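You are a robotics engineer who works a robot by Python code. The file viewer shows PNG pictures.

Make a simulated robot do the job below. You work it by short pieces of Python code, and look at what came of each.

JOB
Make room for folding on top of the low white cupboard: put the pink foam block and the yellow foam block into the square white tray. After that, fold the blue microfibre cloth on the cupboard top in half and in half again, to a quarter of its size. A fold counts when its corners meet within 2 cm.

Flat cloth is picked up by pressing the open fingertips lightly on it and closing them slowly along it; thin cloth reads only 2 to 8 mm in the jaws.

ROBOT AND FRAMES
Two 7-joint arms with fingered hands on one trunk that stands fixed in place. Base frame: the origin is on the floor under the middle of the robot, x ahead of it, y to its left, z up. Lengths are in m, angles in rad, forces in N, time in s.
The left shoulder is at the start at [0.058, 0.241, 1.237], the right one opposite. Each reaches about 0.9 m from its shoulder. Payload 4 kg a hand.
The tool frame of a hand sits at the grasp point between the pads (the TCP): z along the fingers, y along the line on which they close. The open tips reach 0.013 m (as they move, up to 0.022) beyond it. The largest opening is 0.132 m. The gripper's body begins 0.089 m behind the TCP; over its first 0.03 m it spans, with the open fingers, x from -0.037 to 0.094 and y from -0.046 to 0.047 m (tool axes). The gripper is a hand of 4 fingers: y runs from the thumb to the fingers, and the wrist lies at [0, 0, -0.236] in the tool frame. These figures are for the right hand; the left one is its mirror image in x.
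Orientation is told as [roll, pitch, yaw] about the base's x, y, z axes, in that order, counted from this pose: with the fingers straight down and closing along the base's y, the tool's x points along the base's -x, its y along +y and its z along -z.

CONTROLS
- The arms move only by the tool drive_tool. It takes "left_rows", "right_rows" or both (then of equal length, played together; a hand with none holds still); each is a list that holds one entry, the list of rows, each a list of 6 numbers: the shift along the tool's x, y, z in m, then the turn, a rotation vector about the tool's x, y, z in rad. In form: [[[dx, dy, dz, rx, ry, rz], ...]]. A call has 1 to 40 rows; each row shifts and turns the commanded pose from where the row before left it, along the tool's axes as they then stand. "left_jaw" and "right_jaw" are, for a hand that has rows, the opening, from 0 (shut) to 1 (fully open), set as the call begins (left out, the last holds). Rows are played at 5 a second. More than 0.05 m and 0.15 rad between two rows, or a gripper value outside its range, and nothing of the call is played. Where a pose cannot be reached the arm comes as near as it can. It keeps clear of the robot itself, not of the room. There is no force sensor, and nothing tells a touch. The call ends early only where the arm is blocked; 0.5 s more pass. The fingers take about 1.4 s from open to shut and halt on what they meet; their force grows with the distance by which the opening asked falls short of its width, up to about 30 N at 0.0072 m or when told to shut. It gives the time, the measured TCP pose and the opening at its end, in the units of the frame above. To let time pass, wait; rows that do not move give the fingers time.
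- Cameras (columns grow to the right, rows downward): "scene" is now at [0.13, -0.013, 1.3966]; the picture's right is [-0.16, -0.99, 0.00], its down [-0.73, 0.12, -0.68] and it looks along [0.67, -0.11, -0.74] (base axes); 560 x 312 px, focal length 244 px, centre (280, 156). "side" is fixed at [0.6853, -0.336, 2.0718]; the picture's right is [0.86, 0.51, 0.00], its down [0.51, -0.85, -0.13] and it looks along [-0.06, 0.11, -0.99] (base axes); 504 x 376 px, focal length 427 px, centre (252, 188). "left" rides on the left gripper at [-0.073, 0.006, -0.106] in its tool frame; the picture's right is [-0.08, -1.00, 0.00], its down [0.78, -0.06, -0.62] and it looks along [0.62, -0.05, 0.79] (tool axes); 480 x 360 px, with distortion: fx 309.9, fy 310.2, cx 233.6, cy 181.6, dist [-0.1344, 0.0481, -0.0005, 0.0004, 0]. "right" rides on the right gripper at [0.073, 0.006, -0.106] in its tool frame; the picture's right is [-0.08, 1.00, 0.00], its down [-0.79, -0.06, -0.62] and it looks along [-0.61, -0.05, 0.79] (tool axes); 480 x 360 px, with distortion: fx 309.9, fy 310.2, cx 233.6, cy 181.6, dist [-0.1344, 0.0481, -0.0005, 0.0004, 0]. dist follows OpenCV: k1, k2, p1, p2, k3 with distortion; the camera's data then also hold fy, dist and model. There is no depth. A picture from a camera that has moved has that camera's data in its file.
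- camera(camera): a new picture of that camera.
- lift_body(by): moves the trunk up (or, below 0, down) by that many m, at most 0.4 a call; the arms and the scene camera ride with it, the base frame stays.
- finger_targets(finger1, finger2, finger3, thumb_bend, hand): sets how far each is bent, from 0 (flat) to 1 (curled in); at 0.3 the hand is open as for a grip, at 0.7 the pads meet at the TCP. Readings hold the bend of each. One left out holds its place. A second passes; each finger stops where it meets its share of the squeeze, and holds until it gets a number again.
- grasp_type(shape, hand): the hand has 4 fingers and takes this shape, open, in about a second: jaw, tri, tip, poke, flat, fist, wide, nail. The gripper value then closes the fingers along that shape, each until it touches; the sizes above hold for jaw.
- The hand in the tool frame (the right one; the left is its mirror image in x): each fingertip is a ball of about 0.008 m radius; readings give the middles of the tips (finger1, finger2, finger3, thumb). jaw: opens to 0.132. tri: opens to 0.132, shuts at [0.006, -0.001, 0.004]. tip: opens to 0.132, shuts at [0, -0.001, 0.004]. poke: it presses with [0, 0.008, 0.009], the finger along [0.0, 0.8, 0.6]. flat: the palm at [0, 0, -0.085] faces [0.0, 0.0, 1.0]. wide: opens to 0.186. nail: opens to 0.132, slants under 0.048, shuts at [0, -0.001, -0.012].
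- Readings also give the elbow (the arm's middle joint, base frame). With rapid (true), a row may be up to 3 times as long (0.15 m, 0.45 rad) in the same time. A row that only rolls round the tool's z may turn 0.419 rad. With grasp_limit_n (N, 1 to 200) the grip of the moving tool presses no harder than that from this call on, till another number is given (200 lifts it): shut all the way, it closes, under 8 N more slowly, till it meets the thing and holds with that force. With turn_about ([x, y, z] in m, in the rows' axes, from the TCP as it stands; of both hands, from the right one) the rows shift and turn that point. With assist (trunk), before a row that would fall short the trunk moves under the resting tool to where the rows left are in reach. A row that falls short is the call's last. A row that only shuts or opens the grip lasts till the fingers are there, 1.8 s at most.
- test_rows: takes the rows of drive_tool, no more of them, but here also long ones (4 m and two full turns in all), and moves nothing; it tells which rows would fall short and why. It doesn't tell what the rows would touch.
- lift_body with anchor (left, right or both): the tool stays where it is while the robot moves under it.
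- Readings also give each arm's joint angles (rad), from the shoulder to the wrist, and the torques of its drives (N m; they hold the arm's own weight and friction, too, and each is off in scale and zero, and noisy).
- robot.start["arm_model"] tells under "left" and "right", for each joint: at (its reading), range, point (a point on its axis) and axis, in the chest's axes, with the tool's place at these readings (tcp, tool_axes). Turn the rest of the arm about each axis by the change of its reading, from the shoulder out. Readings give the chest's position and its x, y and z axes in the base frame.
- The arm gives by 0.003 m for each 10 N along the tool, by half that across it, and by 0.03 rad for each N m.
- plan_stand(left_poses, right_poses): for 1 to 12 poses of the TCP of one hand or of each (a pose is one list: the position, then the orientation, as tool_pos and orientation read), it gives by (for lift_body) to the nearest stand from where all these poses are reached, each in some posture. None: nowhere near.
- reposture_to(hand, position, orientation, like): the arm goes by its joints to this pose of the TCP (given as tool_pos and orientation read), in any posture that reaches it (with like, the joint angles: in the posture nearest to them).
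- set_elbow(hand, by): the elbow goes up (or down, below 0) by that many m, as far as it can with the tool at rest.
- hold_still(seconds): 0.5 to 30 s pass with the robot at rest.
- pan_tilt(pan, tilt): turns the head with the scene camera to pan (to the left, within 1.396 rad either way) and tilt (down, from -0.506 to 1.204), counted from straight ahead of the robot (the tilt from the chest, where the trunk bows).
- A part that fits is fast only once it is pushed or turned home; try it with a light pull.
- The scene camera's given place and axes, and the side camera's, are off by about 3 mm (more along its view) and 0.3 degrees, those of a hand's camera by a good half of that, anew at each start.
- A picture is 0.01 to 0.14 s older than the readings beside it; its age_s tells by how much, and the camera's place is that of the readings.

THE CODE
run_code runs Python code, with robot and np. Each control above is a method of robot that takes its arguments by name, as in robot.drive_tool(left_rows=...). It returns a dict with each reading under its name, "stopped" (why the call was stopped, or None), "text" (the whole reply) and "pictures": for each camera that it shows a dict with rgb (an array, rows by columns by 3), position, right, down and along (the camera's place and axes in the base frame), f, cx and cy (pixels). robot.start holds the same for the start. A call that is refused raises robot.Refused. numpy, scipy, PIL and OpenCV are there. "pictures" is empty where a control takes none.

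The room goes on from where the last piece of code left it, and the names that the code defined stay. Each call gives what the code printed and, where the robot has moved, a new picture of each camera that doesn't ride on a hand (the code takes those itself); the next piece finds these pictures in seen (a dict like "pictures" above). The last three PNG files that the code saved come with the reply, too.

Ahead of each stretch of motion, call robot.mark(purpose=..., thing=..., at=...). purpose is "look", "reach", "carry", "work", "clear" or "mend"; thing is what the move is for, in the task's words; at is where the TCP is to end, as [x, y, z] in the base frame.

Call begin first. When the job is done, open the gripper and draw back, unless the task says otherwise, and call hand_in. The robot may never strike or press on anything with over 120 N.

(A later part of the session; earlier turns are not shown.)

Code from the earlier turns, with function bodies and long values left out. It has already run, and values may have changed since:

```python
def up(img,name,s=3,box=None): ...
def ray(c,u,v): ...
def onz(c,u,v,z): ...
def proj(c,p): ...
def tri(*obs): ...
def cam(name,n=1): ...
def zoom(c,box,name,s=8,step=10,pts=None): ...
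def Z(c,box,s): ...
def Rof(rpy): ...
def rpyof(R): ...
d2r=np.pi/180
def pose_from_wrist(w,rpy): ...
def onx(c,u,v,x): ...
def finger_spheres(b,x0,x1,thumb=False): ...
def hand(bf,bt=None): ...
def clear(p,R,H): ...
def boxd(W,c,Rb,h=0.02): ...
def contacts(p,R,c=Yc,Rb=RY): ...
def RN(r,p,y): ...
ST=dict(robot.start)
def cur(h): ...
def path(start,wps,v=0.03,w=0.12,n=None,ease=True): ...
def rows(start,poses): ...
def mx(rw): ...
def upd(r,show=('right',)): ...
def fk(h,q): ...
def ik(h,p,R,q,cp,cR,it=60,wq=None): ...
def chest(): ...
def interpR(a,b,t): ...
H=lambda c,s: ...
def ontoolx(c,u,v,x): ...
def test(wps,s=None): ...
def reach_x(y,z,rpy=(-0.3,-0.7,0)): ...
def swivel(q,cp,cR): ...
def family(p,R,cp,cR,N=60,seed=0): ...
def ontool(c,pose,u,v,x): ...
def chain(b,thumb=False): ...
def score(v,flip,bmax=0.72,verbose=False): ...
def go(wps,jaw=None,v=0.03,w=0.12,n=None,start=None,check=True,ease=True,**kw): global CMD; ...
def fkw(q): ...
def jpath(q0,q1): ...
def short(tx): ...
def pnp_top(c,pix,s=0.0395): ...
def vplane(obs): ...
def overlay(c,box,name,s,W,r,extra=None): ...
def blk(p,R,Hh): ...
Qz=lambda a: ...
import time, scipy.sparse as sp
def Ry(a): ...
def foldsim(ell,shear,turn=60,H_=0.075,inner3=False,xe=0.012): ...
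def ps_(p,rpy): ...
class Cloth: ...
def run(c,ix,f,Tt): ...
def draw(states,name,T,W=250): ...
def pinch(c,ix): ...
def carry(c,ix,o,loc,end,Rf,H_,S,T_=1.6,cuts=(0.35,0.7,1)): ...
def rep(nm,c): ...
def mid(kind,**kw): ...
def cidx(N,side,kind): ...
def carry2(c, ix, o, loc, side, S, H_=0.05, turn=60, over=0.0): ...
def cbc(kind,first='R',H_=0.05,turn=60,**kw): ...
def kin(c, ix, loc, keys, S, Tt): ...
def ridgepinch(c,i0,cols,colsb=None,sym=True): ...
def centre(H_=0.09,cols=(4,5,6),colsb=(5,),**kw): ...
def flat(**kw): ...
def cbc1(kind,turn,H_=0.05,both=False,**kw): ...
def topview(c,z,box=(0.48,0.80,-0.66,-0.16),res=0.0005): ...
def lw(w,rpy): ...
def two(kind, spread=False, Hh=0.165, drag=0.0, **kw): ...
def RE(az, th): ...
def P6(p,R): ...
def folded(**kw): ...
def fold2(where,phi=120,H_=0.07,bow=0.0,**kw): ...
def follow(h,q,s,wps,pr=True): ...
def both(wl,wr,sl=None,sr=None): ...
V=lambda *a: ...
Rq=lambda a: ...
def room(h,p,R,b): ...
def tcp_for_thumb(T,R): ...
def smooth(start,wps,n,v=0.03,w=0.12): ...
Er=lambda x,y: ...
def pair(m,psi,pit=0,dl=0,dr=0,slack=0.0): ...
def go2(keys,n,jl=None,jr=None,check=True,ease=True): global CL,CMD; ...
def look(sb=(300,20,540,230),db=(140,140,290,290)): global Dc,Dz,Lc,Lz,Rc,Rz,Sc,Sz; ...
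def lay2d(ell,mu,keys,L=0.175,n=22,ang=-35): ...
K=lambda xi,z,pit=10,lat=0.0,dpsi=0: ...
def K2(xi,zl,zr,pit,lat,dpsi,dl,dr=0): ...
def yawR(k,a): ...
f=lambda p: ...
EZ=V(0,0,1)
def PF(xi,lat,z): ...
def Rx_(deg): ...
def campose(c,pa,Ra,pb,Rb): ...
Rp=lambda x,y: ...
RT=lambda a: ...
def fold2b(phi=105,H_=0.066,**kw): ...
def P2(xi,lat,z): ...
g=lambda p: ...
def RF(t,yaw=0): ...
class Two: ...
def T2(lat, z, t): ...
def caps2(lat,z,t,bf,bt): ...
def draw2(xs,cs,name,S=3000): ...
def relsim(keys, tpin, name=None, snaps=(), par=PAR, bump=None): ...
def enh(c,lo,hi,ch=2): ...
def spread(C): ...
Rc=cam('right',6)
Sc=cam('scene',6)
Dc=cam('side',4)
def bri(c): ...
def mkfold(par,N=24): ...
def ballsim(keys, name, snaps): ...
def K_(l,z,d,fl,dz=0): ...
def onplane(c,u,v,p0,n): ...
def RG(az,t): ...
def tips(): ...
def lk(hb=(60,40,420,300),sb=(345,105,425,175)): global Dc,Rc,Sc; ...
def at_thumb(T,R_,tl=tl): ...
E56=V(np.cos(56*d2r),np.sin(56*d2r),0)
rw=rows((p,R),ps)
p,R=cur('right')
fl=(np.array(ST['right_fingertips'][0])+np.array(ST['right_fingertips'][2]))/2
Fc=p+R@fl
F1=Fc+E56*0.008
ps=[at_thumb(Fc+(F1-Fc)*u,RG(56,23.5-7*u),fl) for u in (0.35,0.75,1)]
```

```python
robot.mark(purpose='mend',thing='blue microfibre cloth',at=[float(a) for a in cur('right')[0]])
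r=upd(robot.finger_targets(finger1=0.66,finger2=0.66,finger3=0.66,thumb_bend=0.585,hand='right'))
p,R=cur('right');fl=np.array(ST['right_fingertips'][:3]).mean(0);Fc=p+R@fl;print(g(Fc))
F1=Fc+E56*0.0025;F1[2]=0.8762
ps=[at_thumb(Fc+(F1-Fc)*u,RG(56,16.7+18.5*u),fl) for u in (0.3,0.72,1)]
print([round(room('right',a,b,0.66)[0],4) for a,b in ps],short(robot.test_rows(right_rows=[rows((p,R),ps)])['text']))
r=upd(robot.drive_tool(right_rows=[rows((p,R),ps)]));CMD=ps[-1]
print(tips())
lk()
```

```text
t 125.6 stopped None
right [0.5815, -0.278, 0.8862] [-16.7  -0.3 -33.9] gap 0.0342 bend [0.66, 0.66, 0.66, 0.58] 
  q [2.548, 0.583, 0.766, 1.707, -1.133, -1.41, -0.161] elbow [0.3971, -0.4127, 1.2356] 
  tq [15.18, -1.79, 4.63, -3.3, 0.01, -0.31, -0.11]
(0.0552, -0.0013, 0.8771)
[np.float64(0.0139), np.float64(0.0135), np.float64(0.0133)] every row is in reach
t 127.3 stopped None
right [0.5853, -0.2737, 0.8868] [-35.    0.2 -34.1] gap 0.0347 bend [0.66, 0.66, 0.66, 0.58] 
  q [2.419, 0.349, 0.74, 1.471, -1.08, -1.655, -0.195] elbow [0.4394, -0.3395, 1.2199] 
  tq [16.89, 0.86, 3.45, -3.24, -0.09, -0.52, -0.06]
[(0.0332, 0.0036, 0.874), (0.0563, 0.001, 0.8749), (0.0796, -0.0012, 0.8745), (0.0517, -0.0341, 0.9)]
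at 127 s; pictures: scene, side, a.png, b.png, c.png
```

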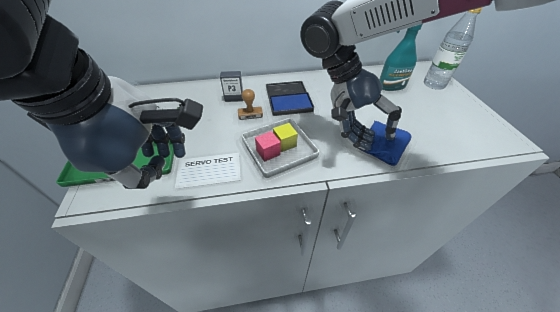

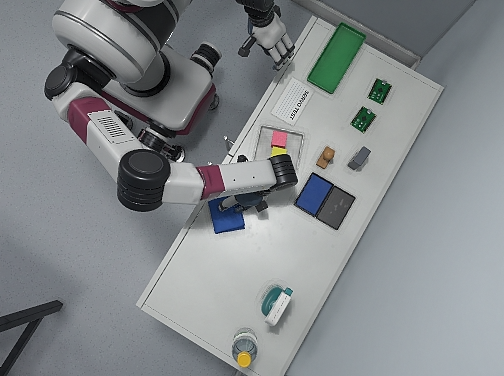

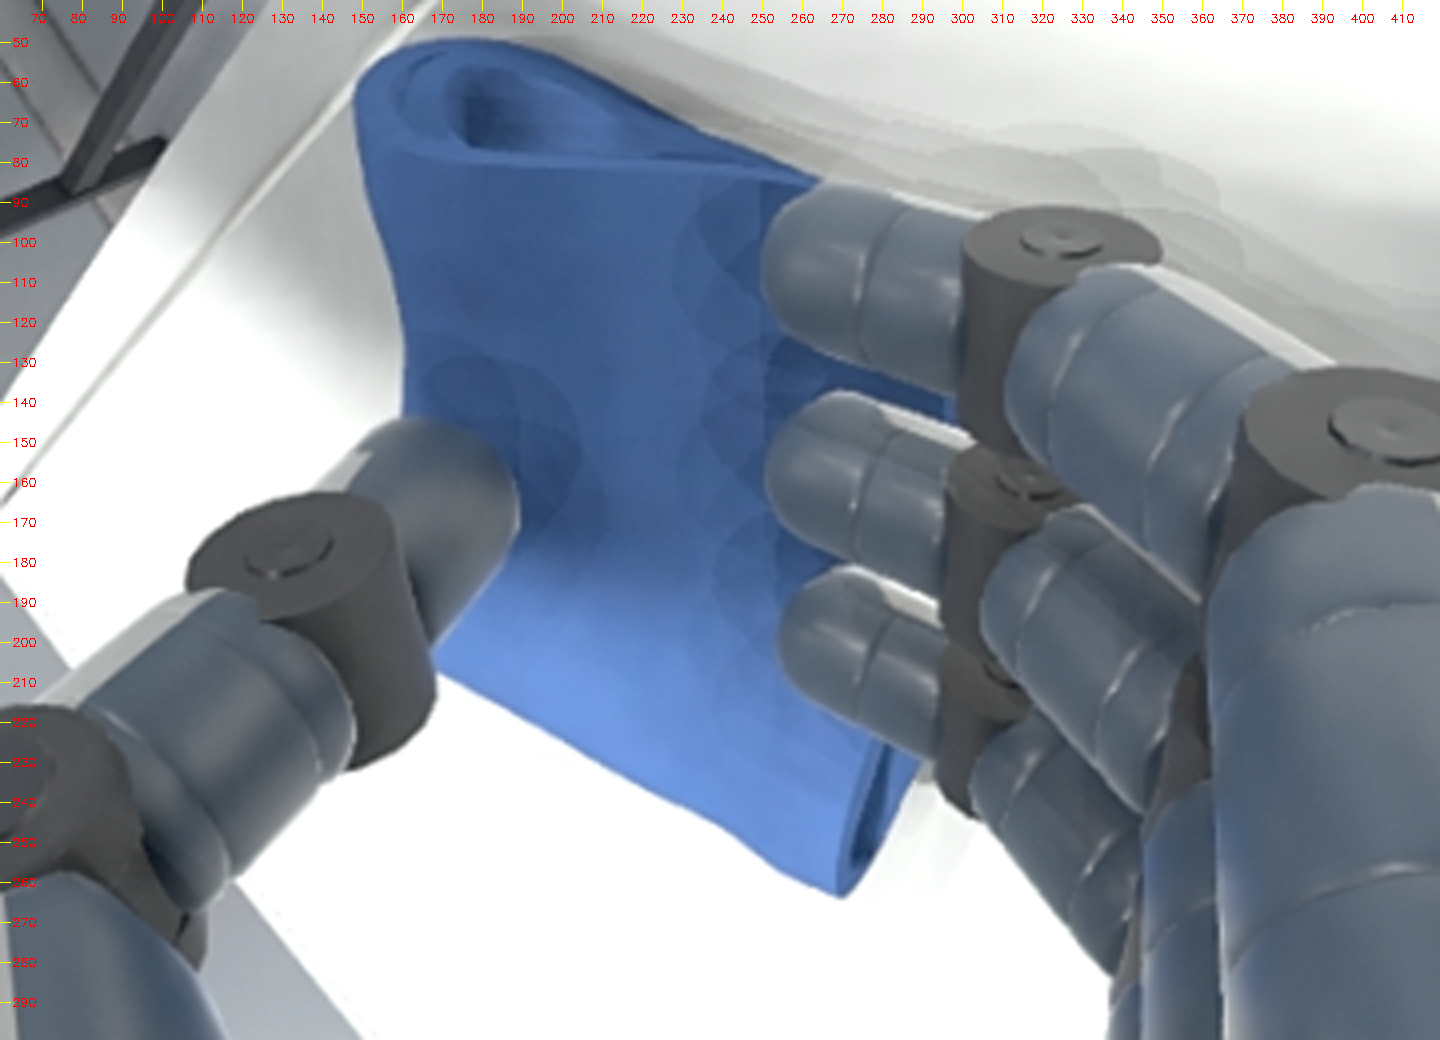

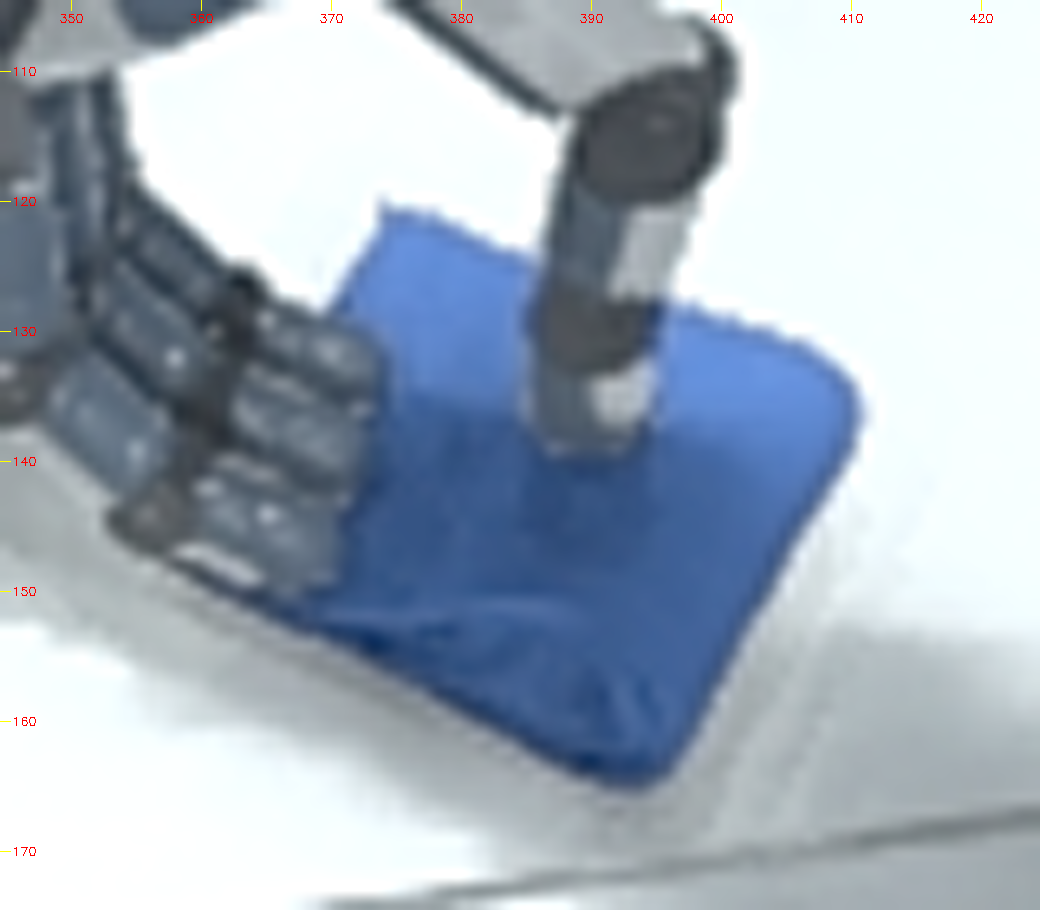

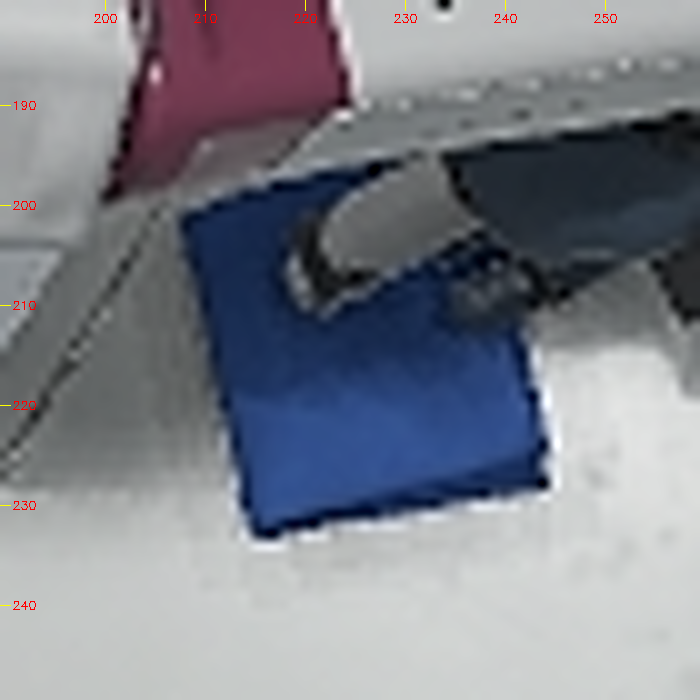

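```python
robot.mark(purpose='reach',thing='blue microfibre cloth',at=[0.58,-0.283,0.88])
r=upd(robot.finger_targets(finger1=0.66,finger2=0.66,finger3=0.66,thumb_bend=0.725,hand='right'))
print(tips(),ST['right_fingertips'])
lk()
```

```text
t 129.1 stopped None
right [0.5862, -0.2734, 0.8889] [-34.8   0.3 -34. ] gap 0.0165 bend [0.66, 0.66, 0.66, 0.71] 
  q [2.423, 0.349, 0.74, 1.471, -1.079, -1.656, -0.195] elbow [0.4368, -0.3394, 1.2221] 
  tq [17.07, 0.28, 3.55, -3.53, -0.01, -0.62, -0.13]
[(0.0338, 0.0042, 0.8762), (0.057, 0.0017, 0.877), (0.0803, -0.0005, 0.8766), (0.055, -0.0143, 0.891)] [[0.0232, 0.0146, 0.0055], [-0.0001, 0.0143, 0.0045], [-0.0235, 0.015, 0.0044], [0.0, -0.0069, 0.0023]]
at 129 s; pictures: scene, side, a.png, b.png, c.png
```

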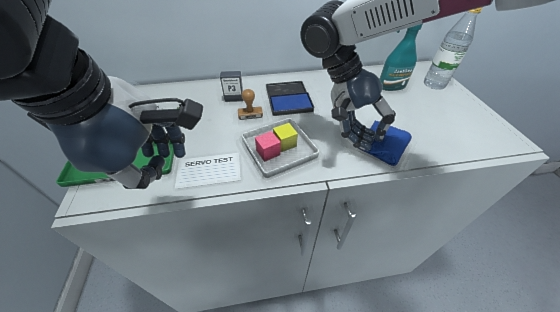

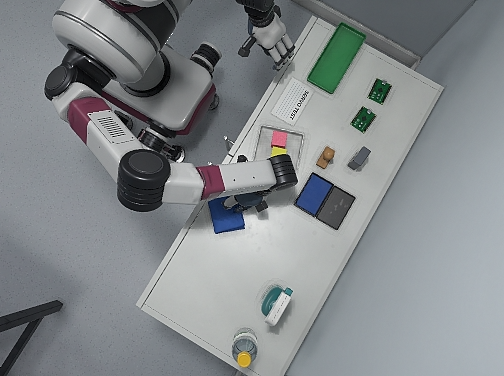

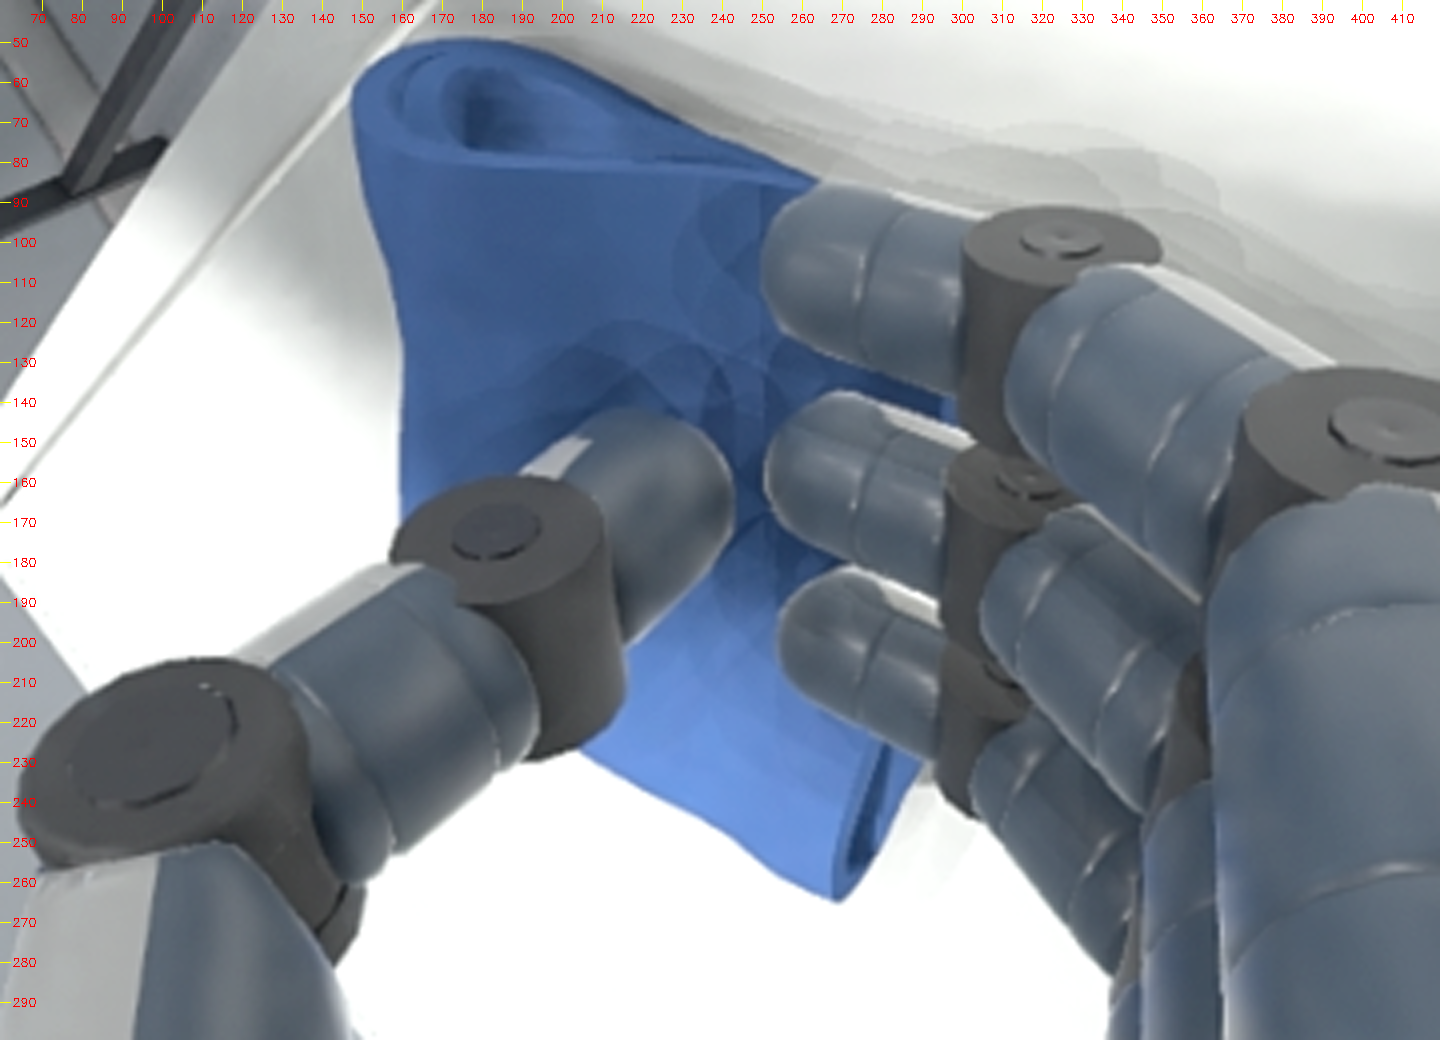

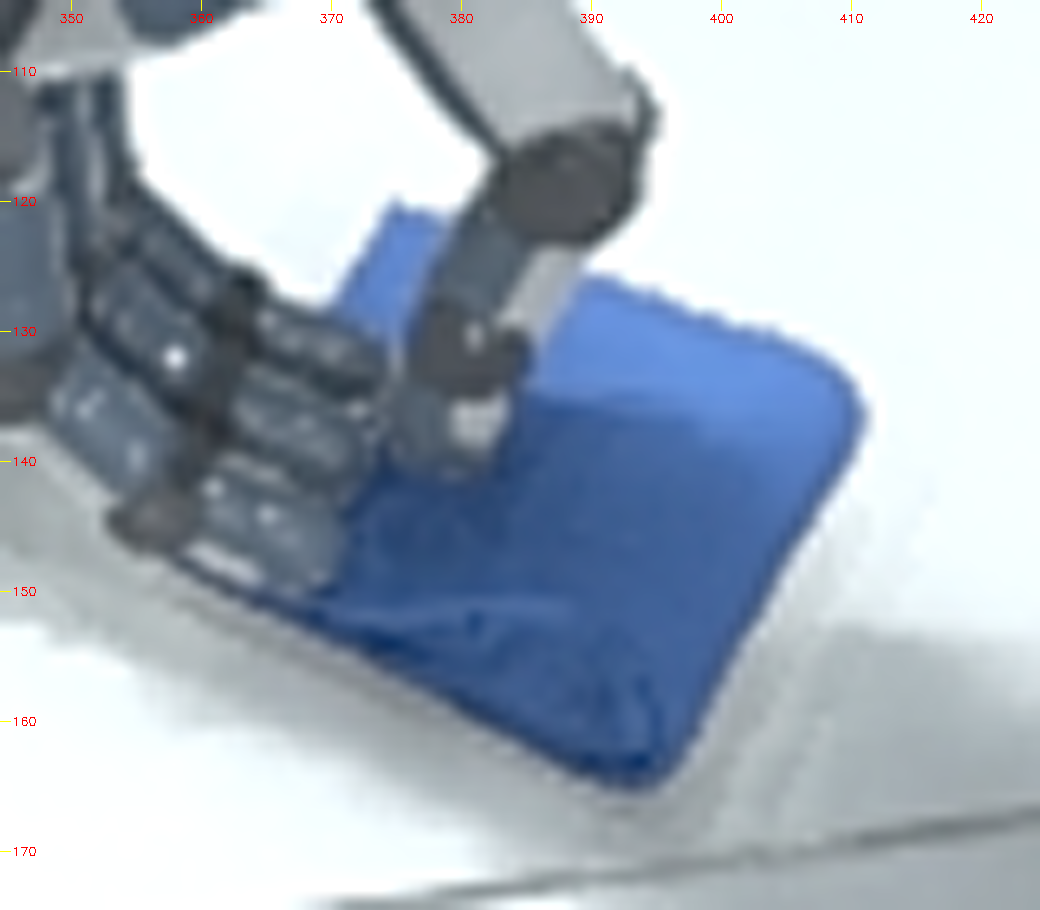

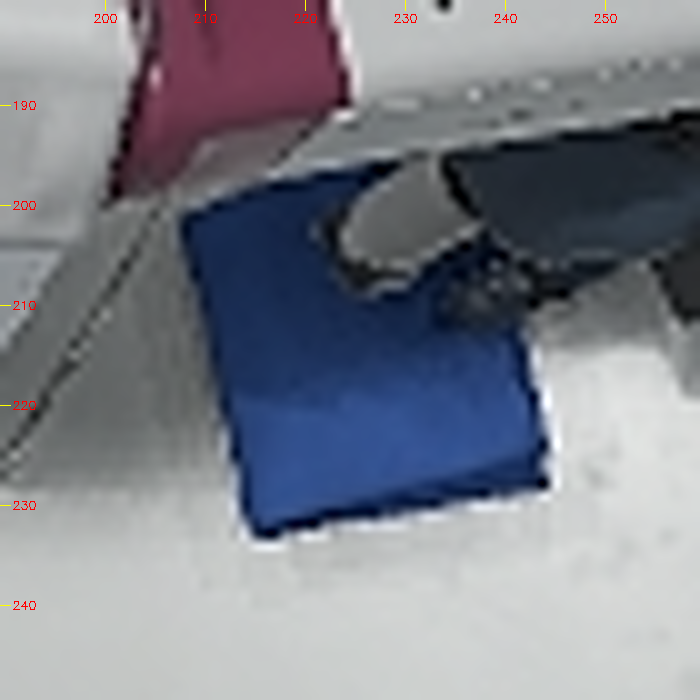

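```python
p,R=cur('right');fl=np.array(ST['right_fingertips'][:3]).mean(0);Fc=p+R@fl;tl=np.array(ST['right_fingertips'][3])
F1=Fc.copy();F1[2]=0.8775
ps=[at_thumb(Fc+(F1-Fc)*max(0,(u-0.6)/0.4),RG(56,34.8-44.8*u),fl) for u in (0.08,0.24,0.42,0.6,0.78,0.93,1)]
rw=rows((p,R),ps);print(mx(rw),g(ps[-1][0]+ps[-1][1]@tl))
robot.mark(purpose='reach',thing='blue microfibre cloth',at=[float(a) for a in ps[-1][0]])
r=upd(robot.drive_tool(right_rows=[rw]));CMD=ps[-1]
print(tips())
r=upd(robot.finger_targets(finger1=0.42,finger2=0.46,finger3=0.42,thumb_bend=0.72,hand='right'))
time.sleep(1.5)
lk()
```

```text
(7, np.float64(0.002), np.float64(0.141)) (0.0542, -0.0196, 0.8762)
t 130.9 stopped None
right [0.5819, -0.2782, 0.8797] [  9.9  -0.4 -34. ] gap 0.0165 bend [0.66, 0.66, 0.66, 0.71] 
  q [2.604, 0.942, 0.789, 1.934, -1.248, -1.086, -0.195] elbow [0.3264, -0.5082, 1.2024] 
  tq [12.28, -4.64, 5.78, -2.47, 0.09, 0.29, -0.09]
[(0.033, 0.0045, 0.8766), (0.0561, 0.0011, 0.8777), (0.0794, -0.0011, 0.8781), (0.0534, -0.0199, 0.8763)]
t 132.2 stopped None
right [0.5819, -0.2783, 0.8797] [  9.9  -0.2 -34.1] gap 0.0363 bend [0.51, 0.54, 0.5, 0.72] 
  q [2.604, 0.941, 0.789, 1.932, -1.246, -1.087, -0.195] elbow [0.3235, -0.5052, 1.2008] 
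  tq [12.52, -5.17, 5.93, -2.46, 0.11, 0.25, -0.1]
at 132 s; pictures: scene, side, a.png, b.png, c.png
```

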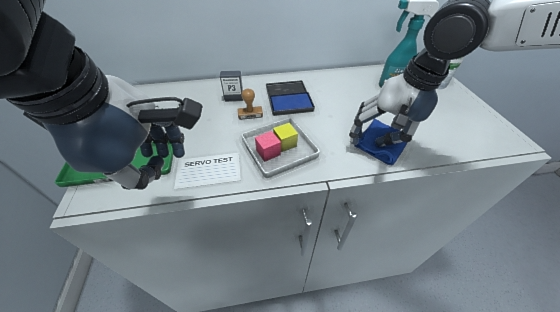

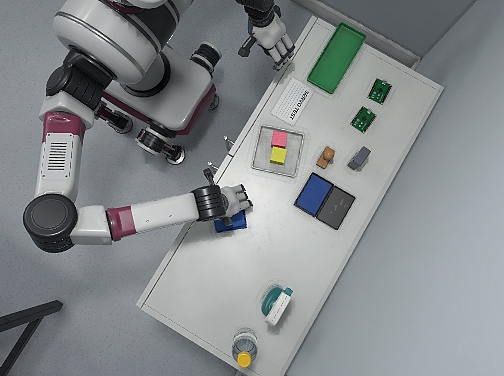

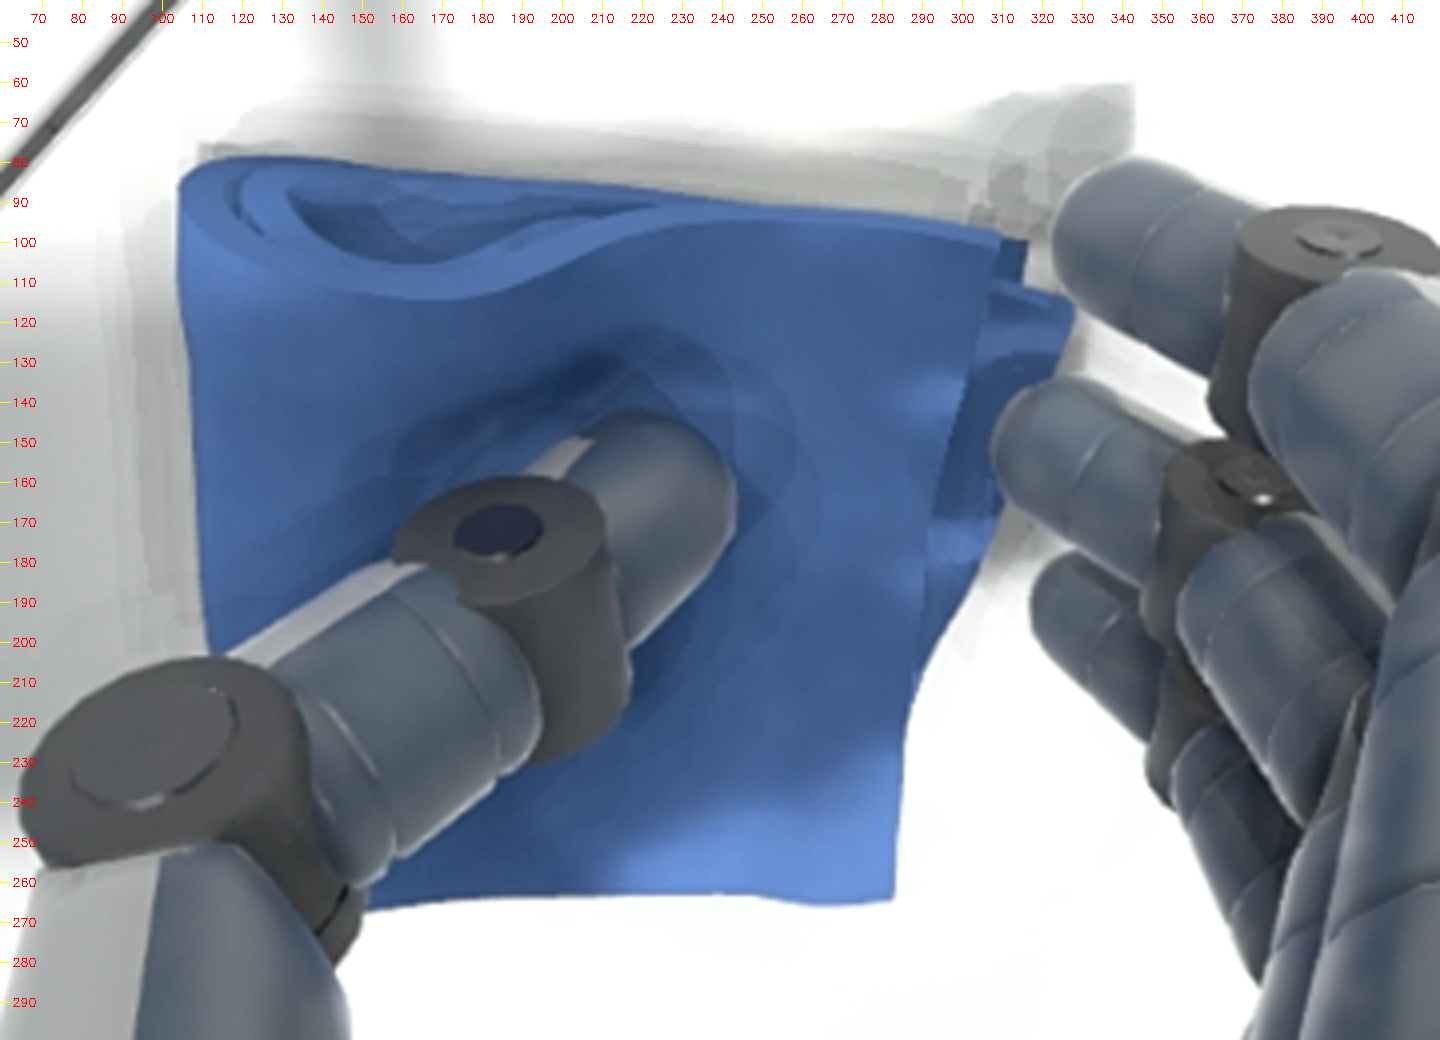

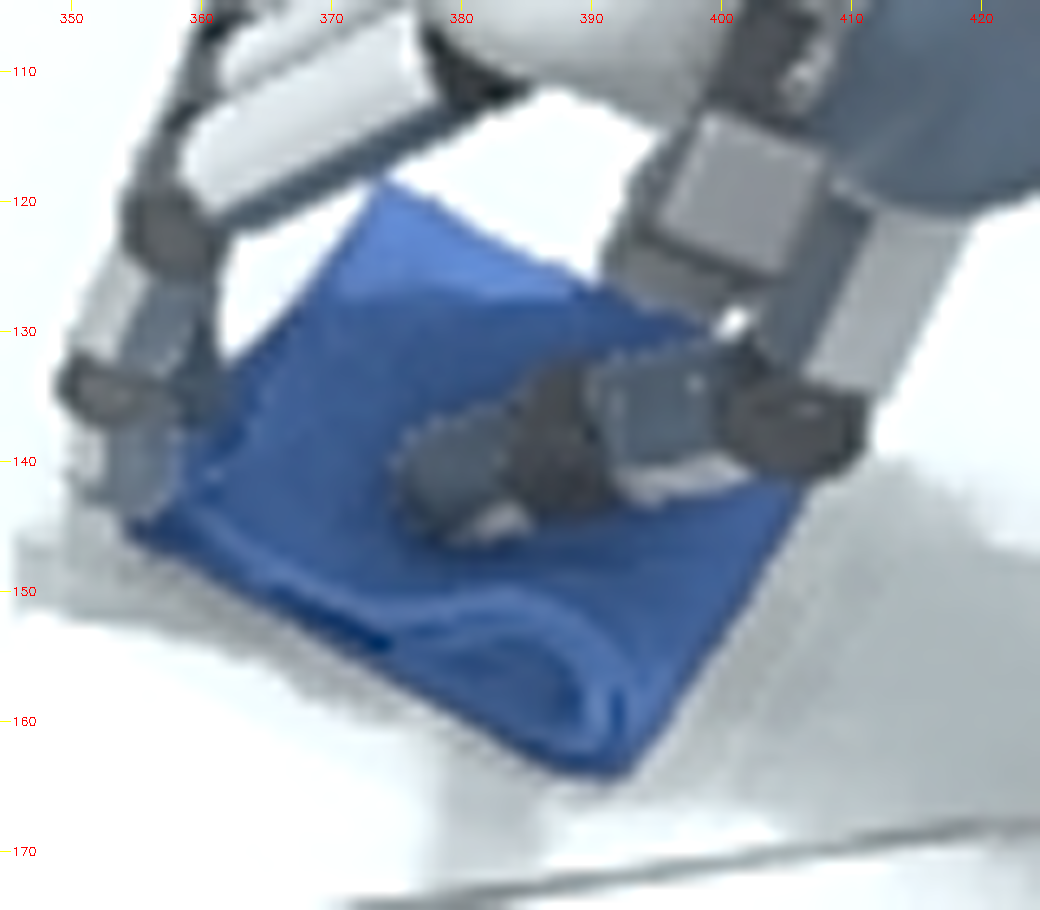

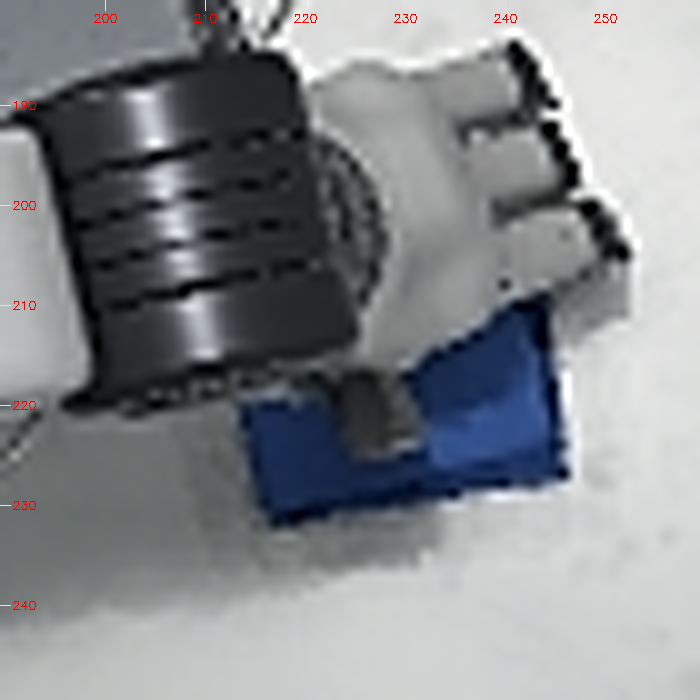

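```python
Rc12=Rc
zoom(enh(Rc,45,150),(275,80,350,140),'a.png',16)
zoom(enh(Sc,40,190),(346,128,386,162),'b.png',28)
for nm,uv,zs in (('BR',(309,99.5),(0.866,0.869,0.872,0.875)),('TL',(316.3,100.5),(0.859,0.861)),('TR',(327.5,117),(0.865,0.868,0.871))):
    print(nm,[(g(onz(Rc,*uv,z)),proj(Sc,onz(Rc,*uv,z)).round(1).tolist()) for z in zs])
```

```text
BR [((0.0416, 0.0256, 0.866), [356.9, 145.3]), ((0.04, 0.0245, 0.869), [357.6, 144.9]), ((0.0384, 0.0235, 0.872), [358.4, 144.5]), ((0.0369, 0.0224, 0.875), [359.1, 144.1])]
TL [((0.0466, 0.0316, 0.859), [353.6, 145.4]), ((0.0456, 0.0308, 0.861), [354.1, 145.2])]
TR [((0.0531, 0.0343, 0.865), [353.2, 141.3]), ((0.0512, 0.033, 0.868), [354.0, 140.9]), ((0.0494, 0.0318, 0.871), [354.9, 140.6])]
at 132 s; pictures: a.png, b.png
```

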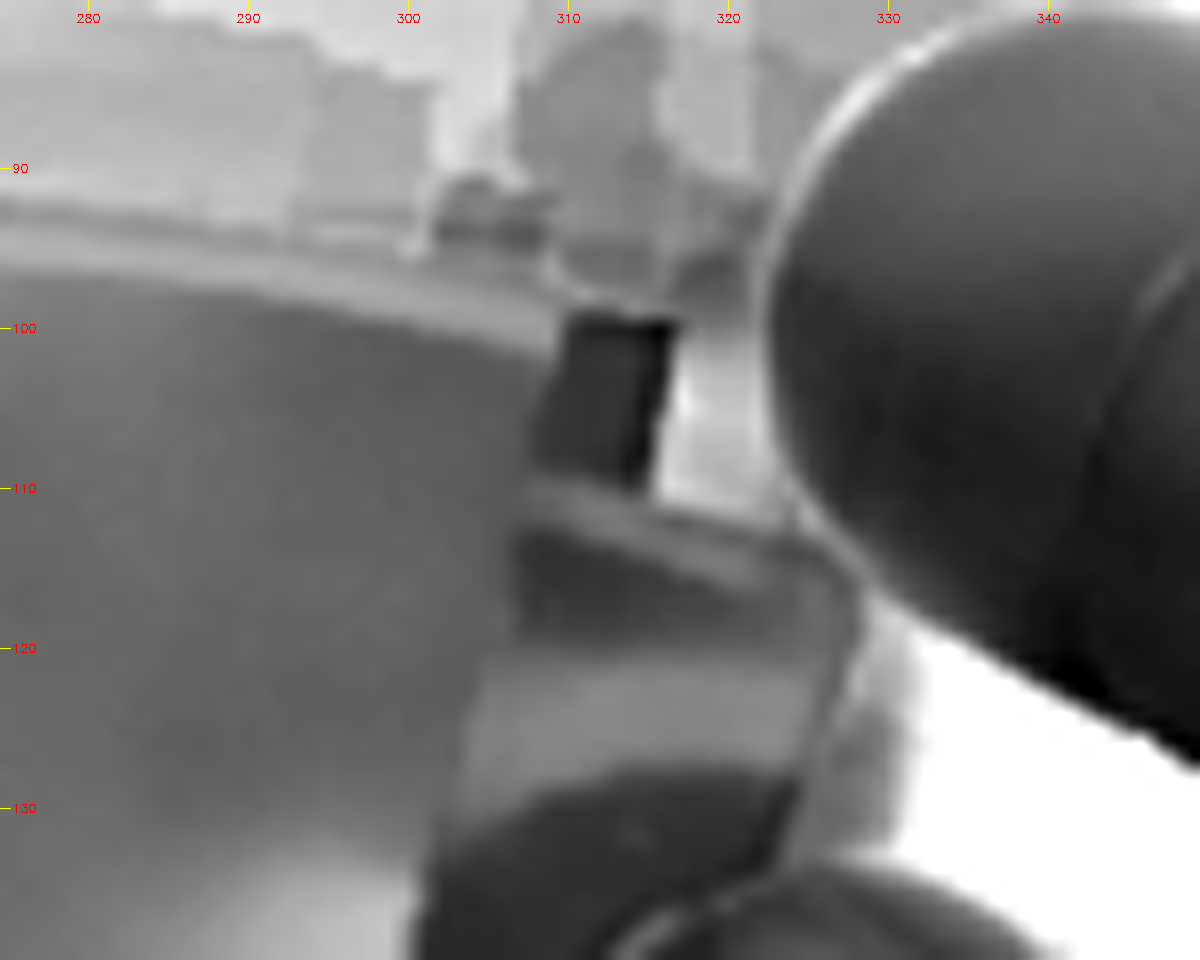

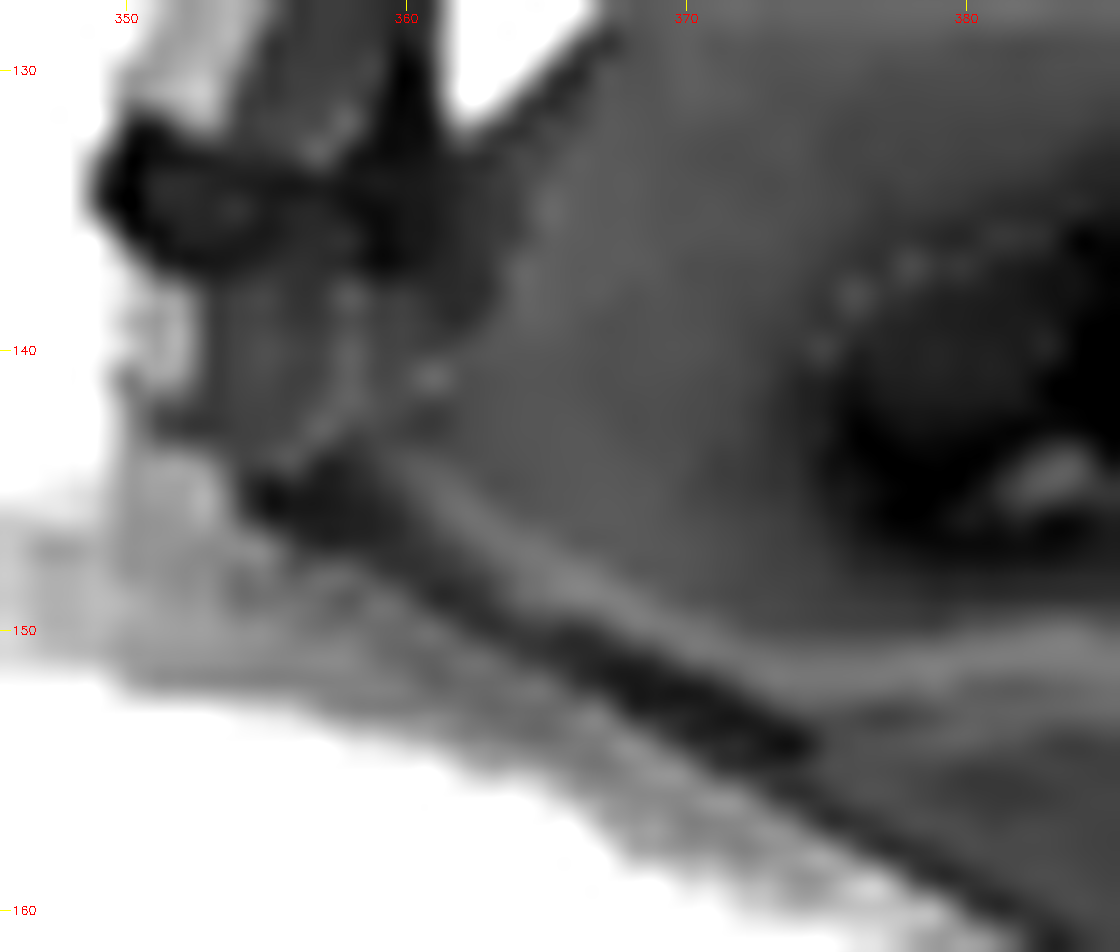

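```python
BLg=P2(0.054,0.0325,0);AZ=47
EL=V(np.cos(AZ*d2r),np.sin(AZ*d2r),0);EXi=V(np.sin(AZ*d2r),-np.cos(AZ*d2r),0)
def P3(xi,lat,z): return BLg+EXi*xi+EL*lat+EZ*z
h=lambda p:(round(float((p-BLg)@EXi),4),round(float((p-BLg)@EL),4),round(float(p[2]),4))
def tips():
    p,R=cur('right');return [h(p+R@np.array(t)) for t in ST['right_fingertips']]
p,R=cur('right');tl=V(0,-0.0072,0.0025);Tc=p+R@tl;print(h(Tc))
ps=[at_thumb(Tc+V(0,0,0.006),RG(56,-9),tl),at_thumb(P3(0.0155,-0.044,0.888),RG(54,-5),tl),at_thumb(P3(0.018,-0.035,0.889),RG(52,0),tl)]
robot.mark(purpose='reach',thing='blue microfibre cloth',at=[float(a) for a in at_thumb(P3(0.018,-0.034,0.877),RG(51,3),tl)[0]])
r=upd(robot.drive_tool(right_rows=[rows((p,R),ps)]));CMD=ps[-1]
print(tips())
time.sleep(0.5)
lk()
```

```text
(0.014, -0.0509, 0.876)
t 133.6 stopped None
right [0.5976, -0.2685, 0.8904] [ -0.1   0.1 -38.1] gap 0.0495 bend [0.42, 0.46, 0.42, 0.72] 
  q [2.585, 0.754, 0.794, 1.789, -1.152, -1.215, -0.133] elbow [0.3639, -0.4598, 1.2257] 
  tq [14.73, -2.93, 5.6, -2.86, 0.01, 0.15, -0.05]
[(-0.0101, 0.0256, 0.8842), (0.0137, 0.0201, 0.8851), (0.0364, 0.0276, 0.8845), (0.0183, -0.0333, 0.8881)]
at 134 s; pictures: scene, side, a.png, b.png, c.png
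```

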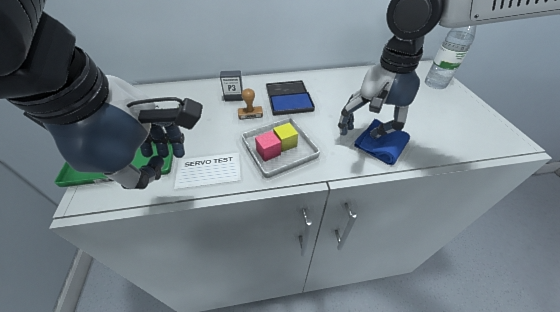

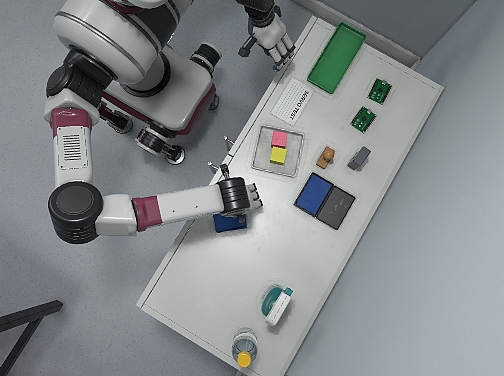

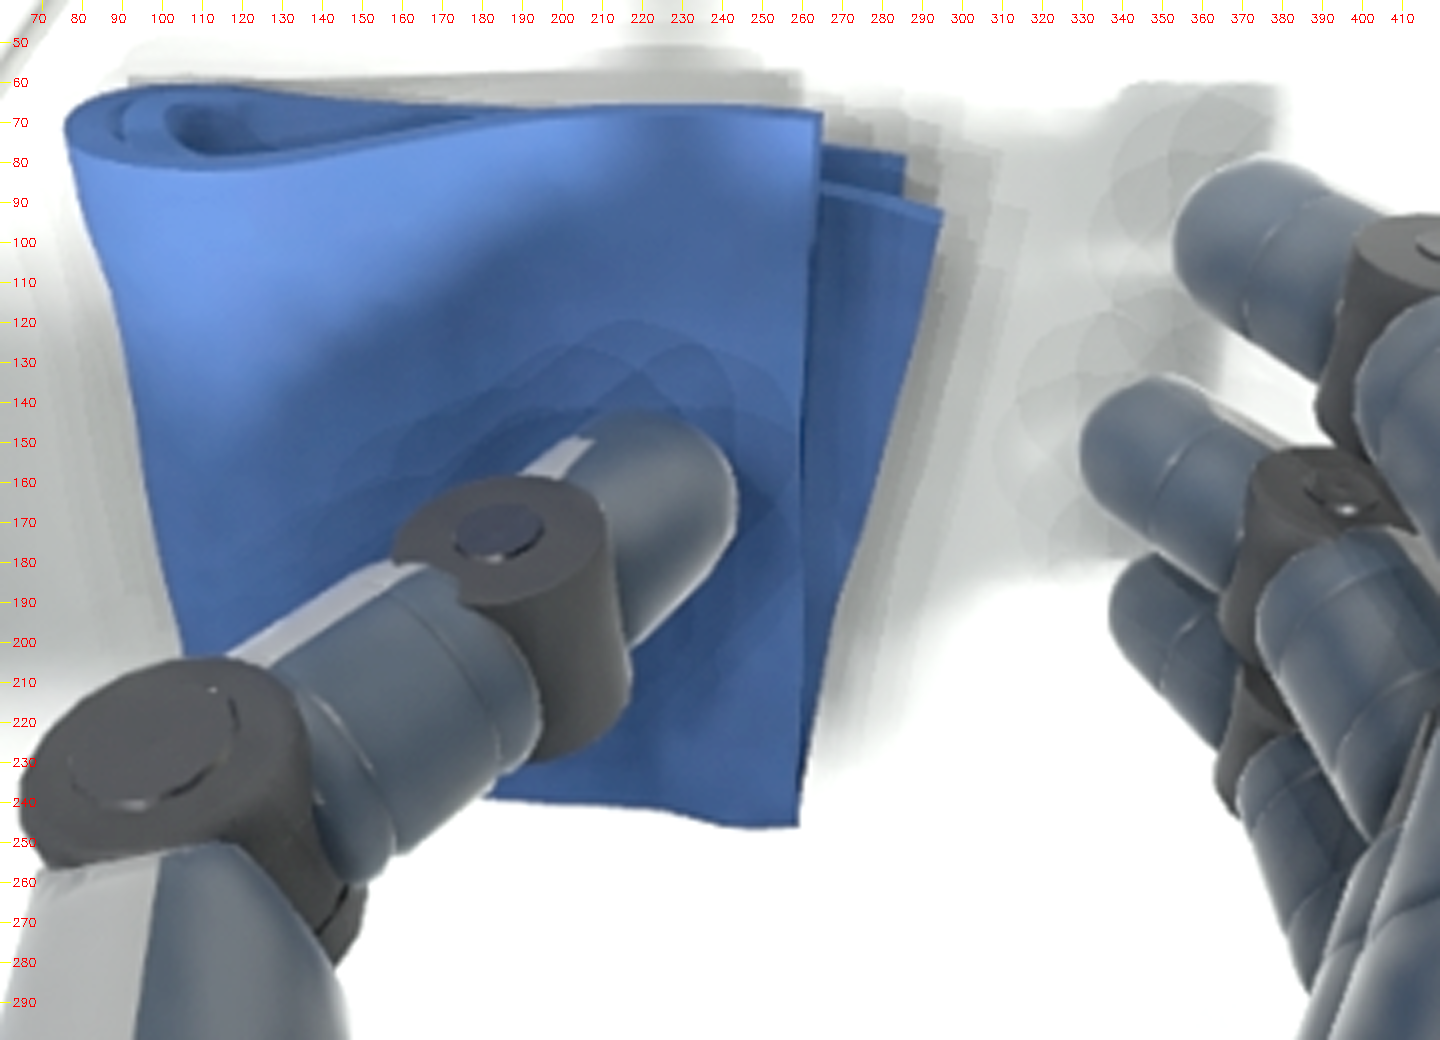

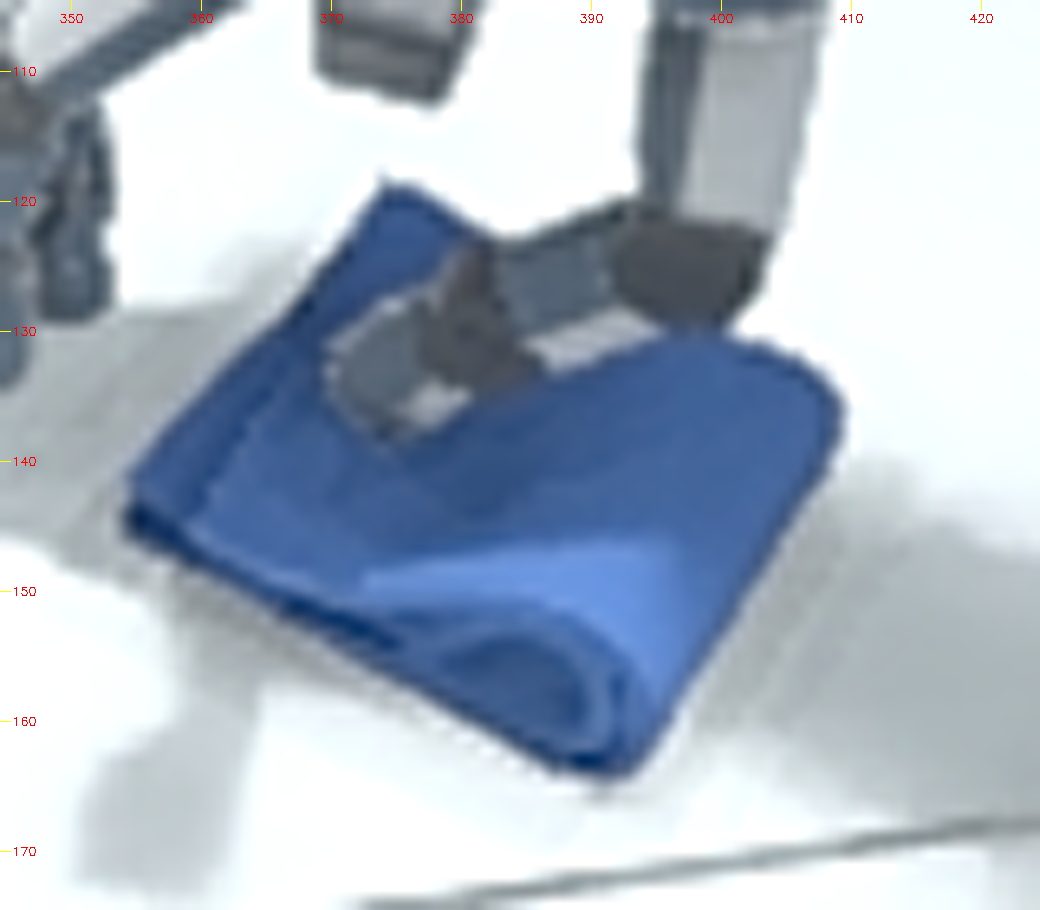

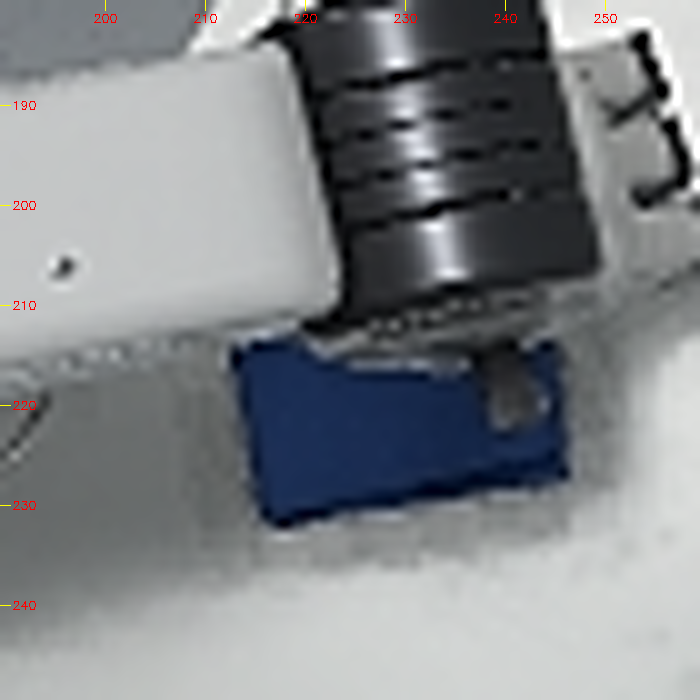

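```python
Rc13=Rc
zoom(enh(Rc,45,170),(235,50,315,110),'a.png',16)
zoom(enh(Sc,40,190),(346,128,386,162),'b.png',28)
for nm,uv,zs in (('BR',(264.7,69),(0.866,0.869,0.872,0.875)),('TL',(285.7,79.5),(0.859,0.861)),('TR',(294.5,94),(0.865,0.868,0.871))):
    print(nm,[(h(onz(Rc,*uv,z)),proj(Sc,onz(Rc,*uv,z)).round(1).tolist()) for z in zs])
for nm,a,b in (('BR',(309,99.5),(264.7,69)),('TL',(316.3,100.5),(285.7,79.5)),('TR',(327.5,117),(294.5,94))):
    p,e=tri((Rc12,)+a,(Rc,)+b);print(nm,h(p),e)
print('T edge',[h(onz(Rc,*uv,0.866)) for uv in ((288,120),(279,155),(270,187))])
print('B edge',[h(onz(Rc,*uv,0.870)) for uv in ((262,100),(260,140),(260,190))])
```

```text
BR [((-0.0124, -0.0153, 0.866), [358.6, 146.8]), ((-0.0133, -0.0156, 0.869), [358.9, 146.2]), ((-0.0143, -0.0159, 0.872), [359.2, 145.5]), ((-0.0152, -0.0162, 0.875), [359.5, 144.8])]
TL [((-0.0054, -0.0045, 0.859), [354.4, 145.3]), ((-0.0061, -0.0049, 0.861), [354.6, 144.9])]
TR [((-0.0008, -0.0009, 0.865), [354.2, 141.5]), ((-0.0021, -0.0015, 0.868), [354.6, 140.9]), ((-0.0033, -0.0022, 0.871), [354.9, 140.4])]
BR (-0.0163, -0.0168, 0.8801) [0.0005, 0.0005]
TL (-0.0078, -0.0053, 0.8635) [0.0008, 0.0008]
TR (-0.0039, -0.0022, 0.8714) [0.0005, 0.0005]
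T edge [(0.0118, -0.0027, 0.866), (0.0315, -0.0051, 0.866), (0.0525, -0.0081, 0.866)]
B edge [(0.0002, -0.016, 0.87), (0.0205, -0.0157, 0.87), (0.0513, -0.0139, 0.87)]
at 134 s; pictures: a.png, b.png
```

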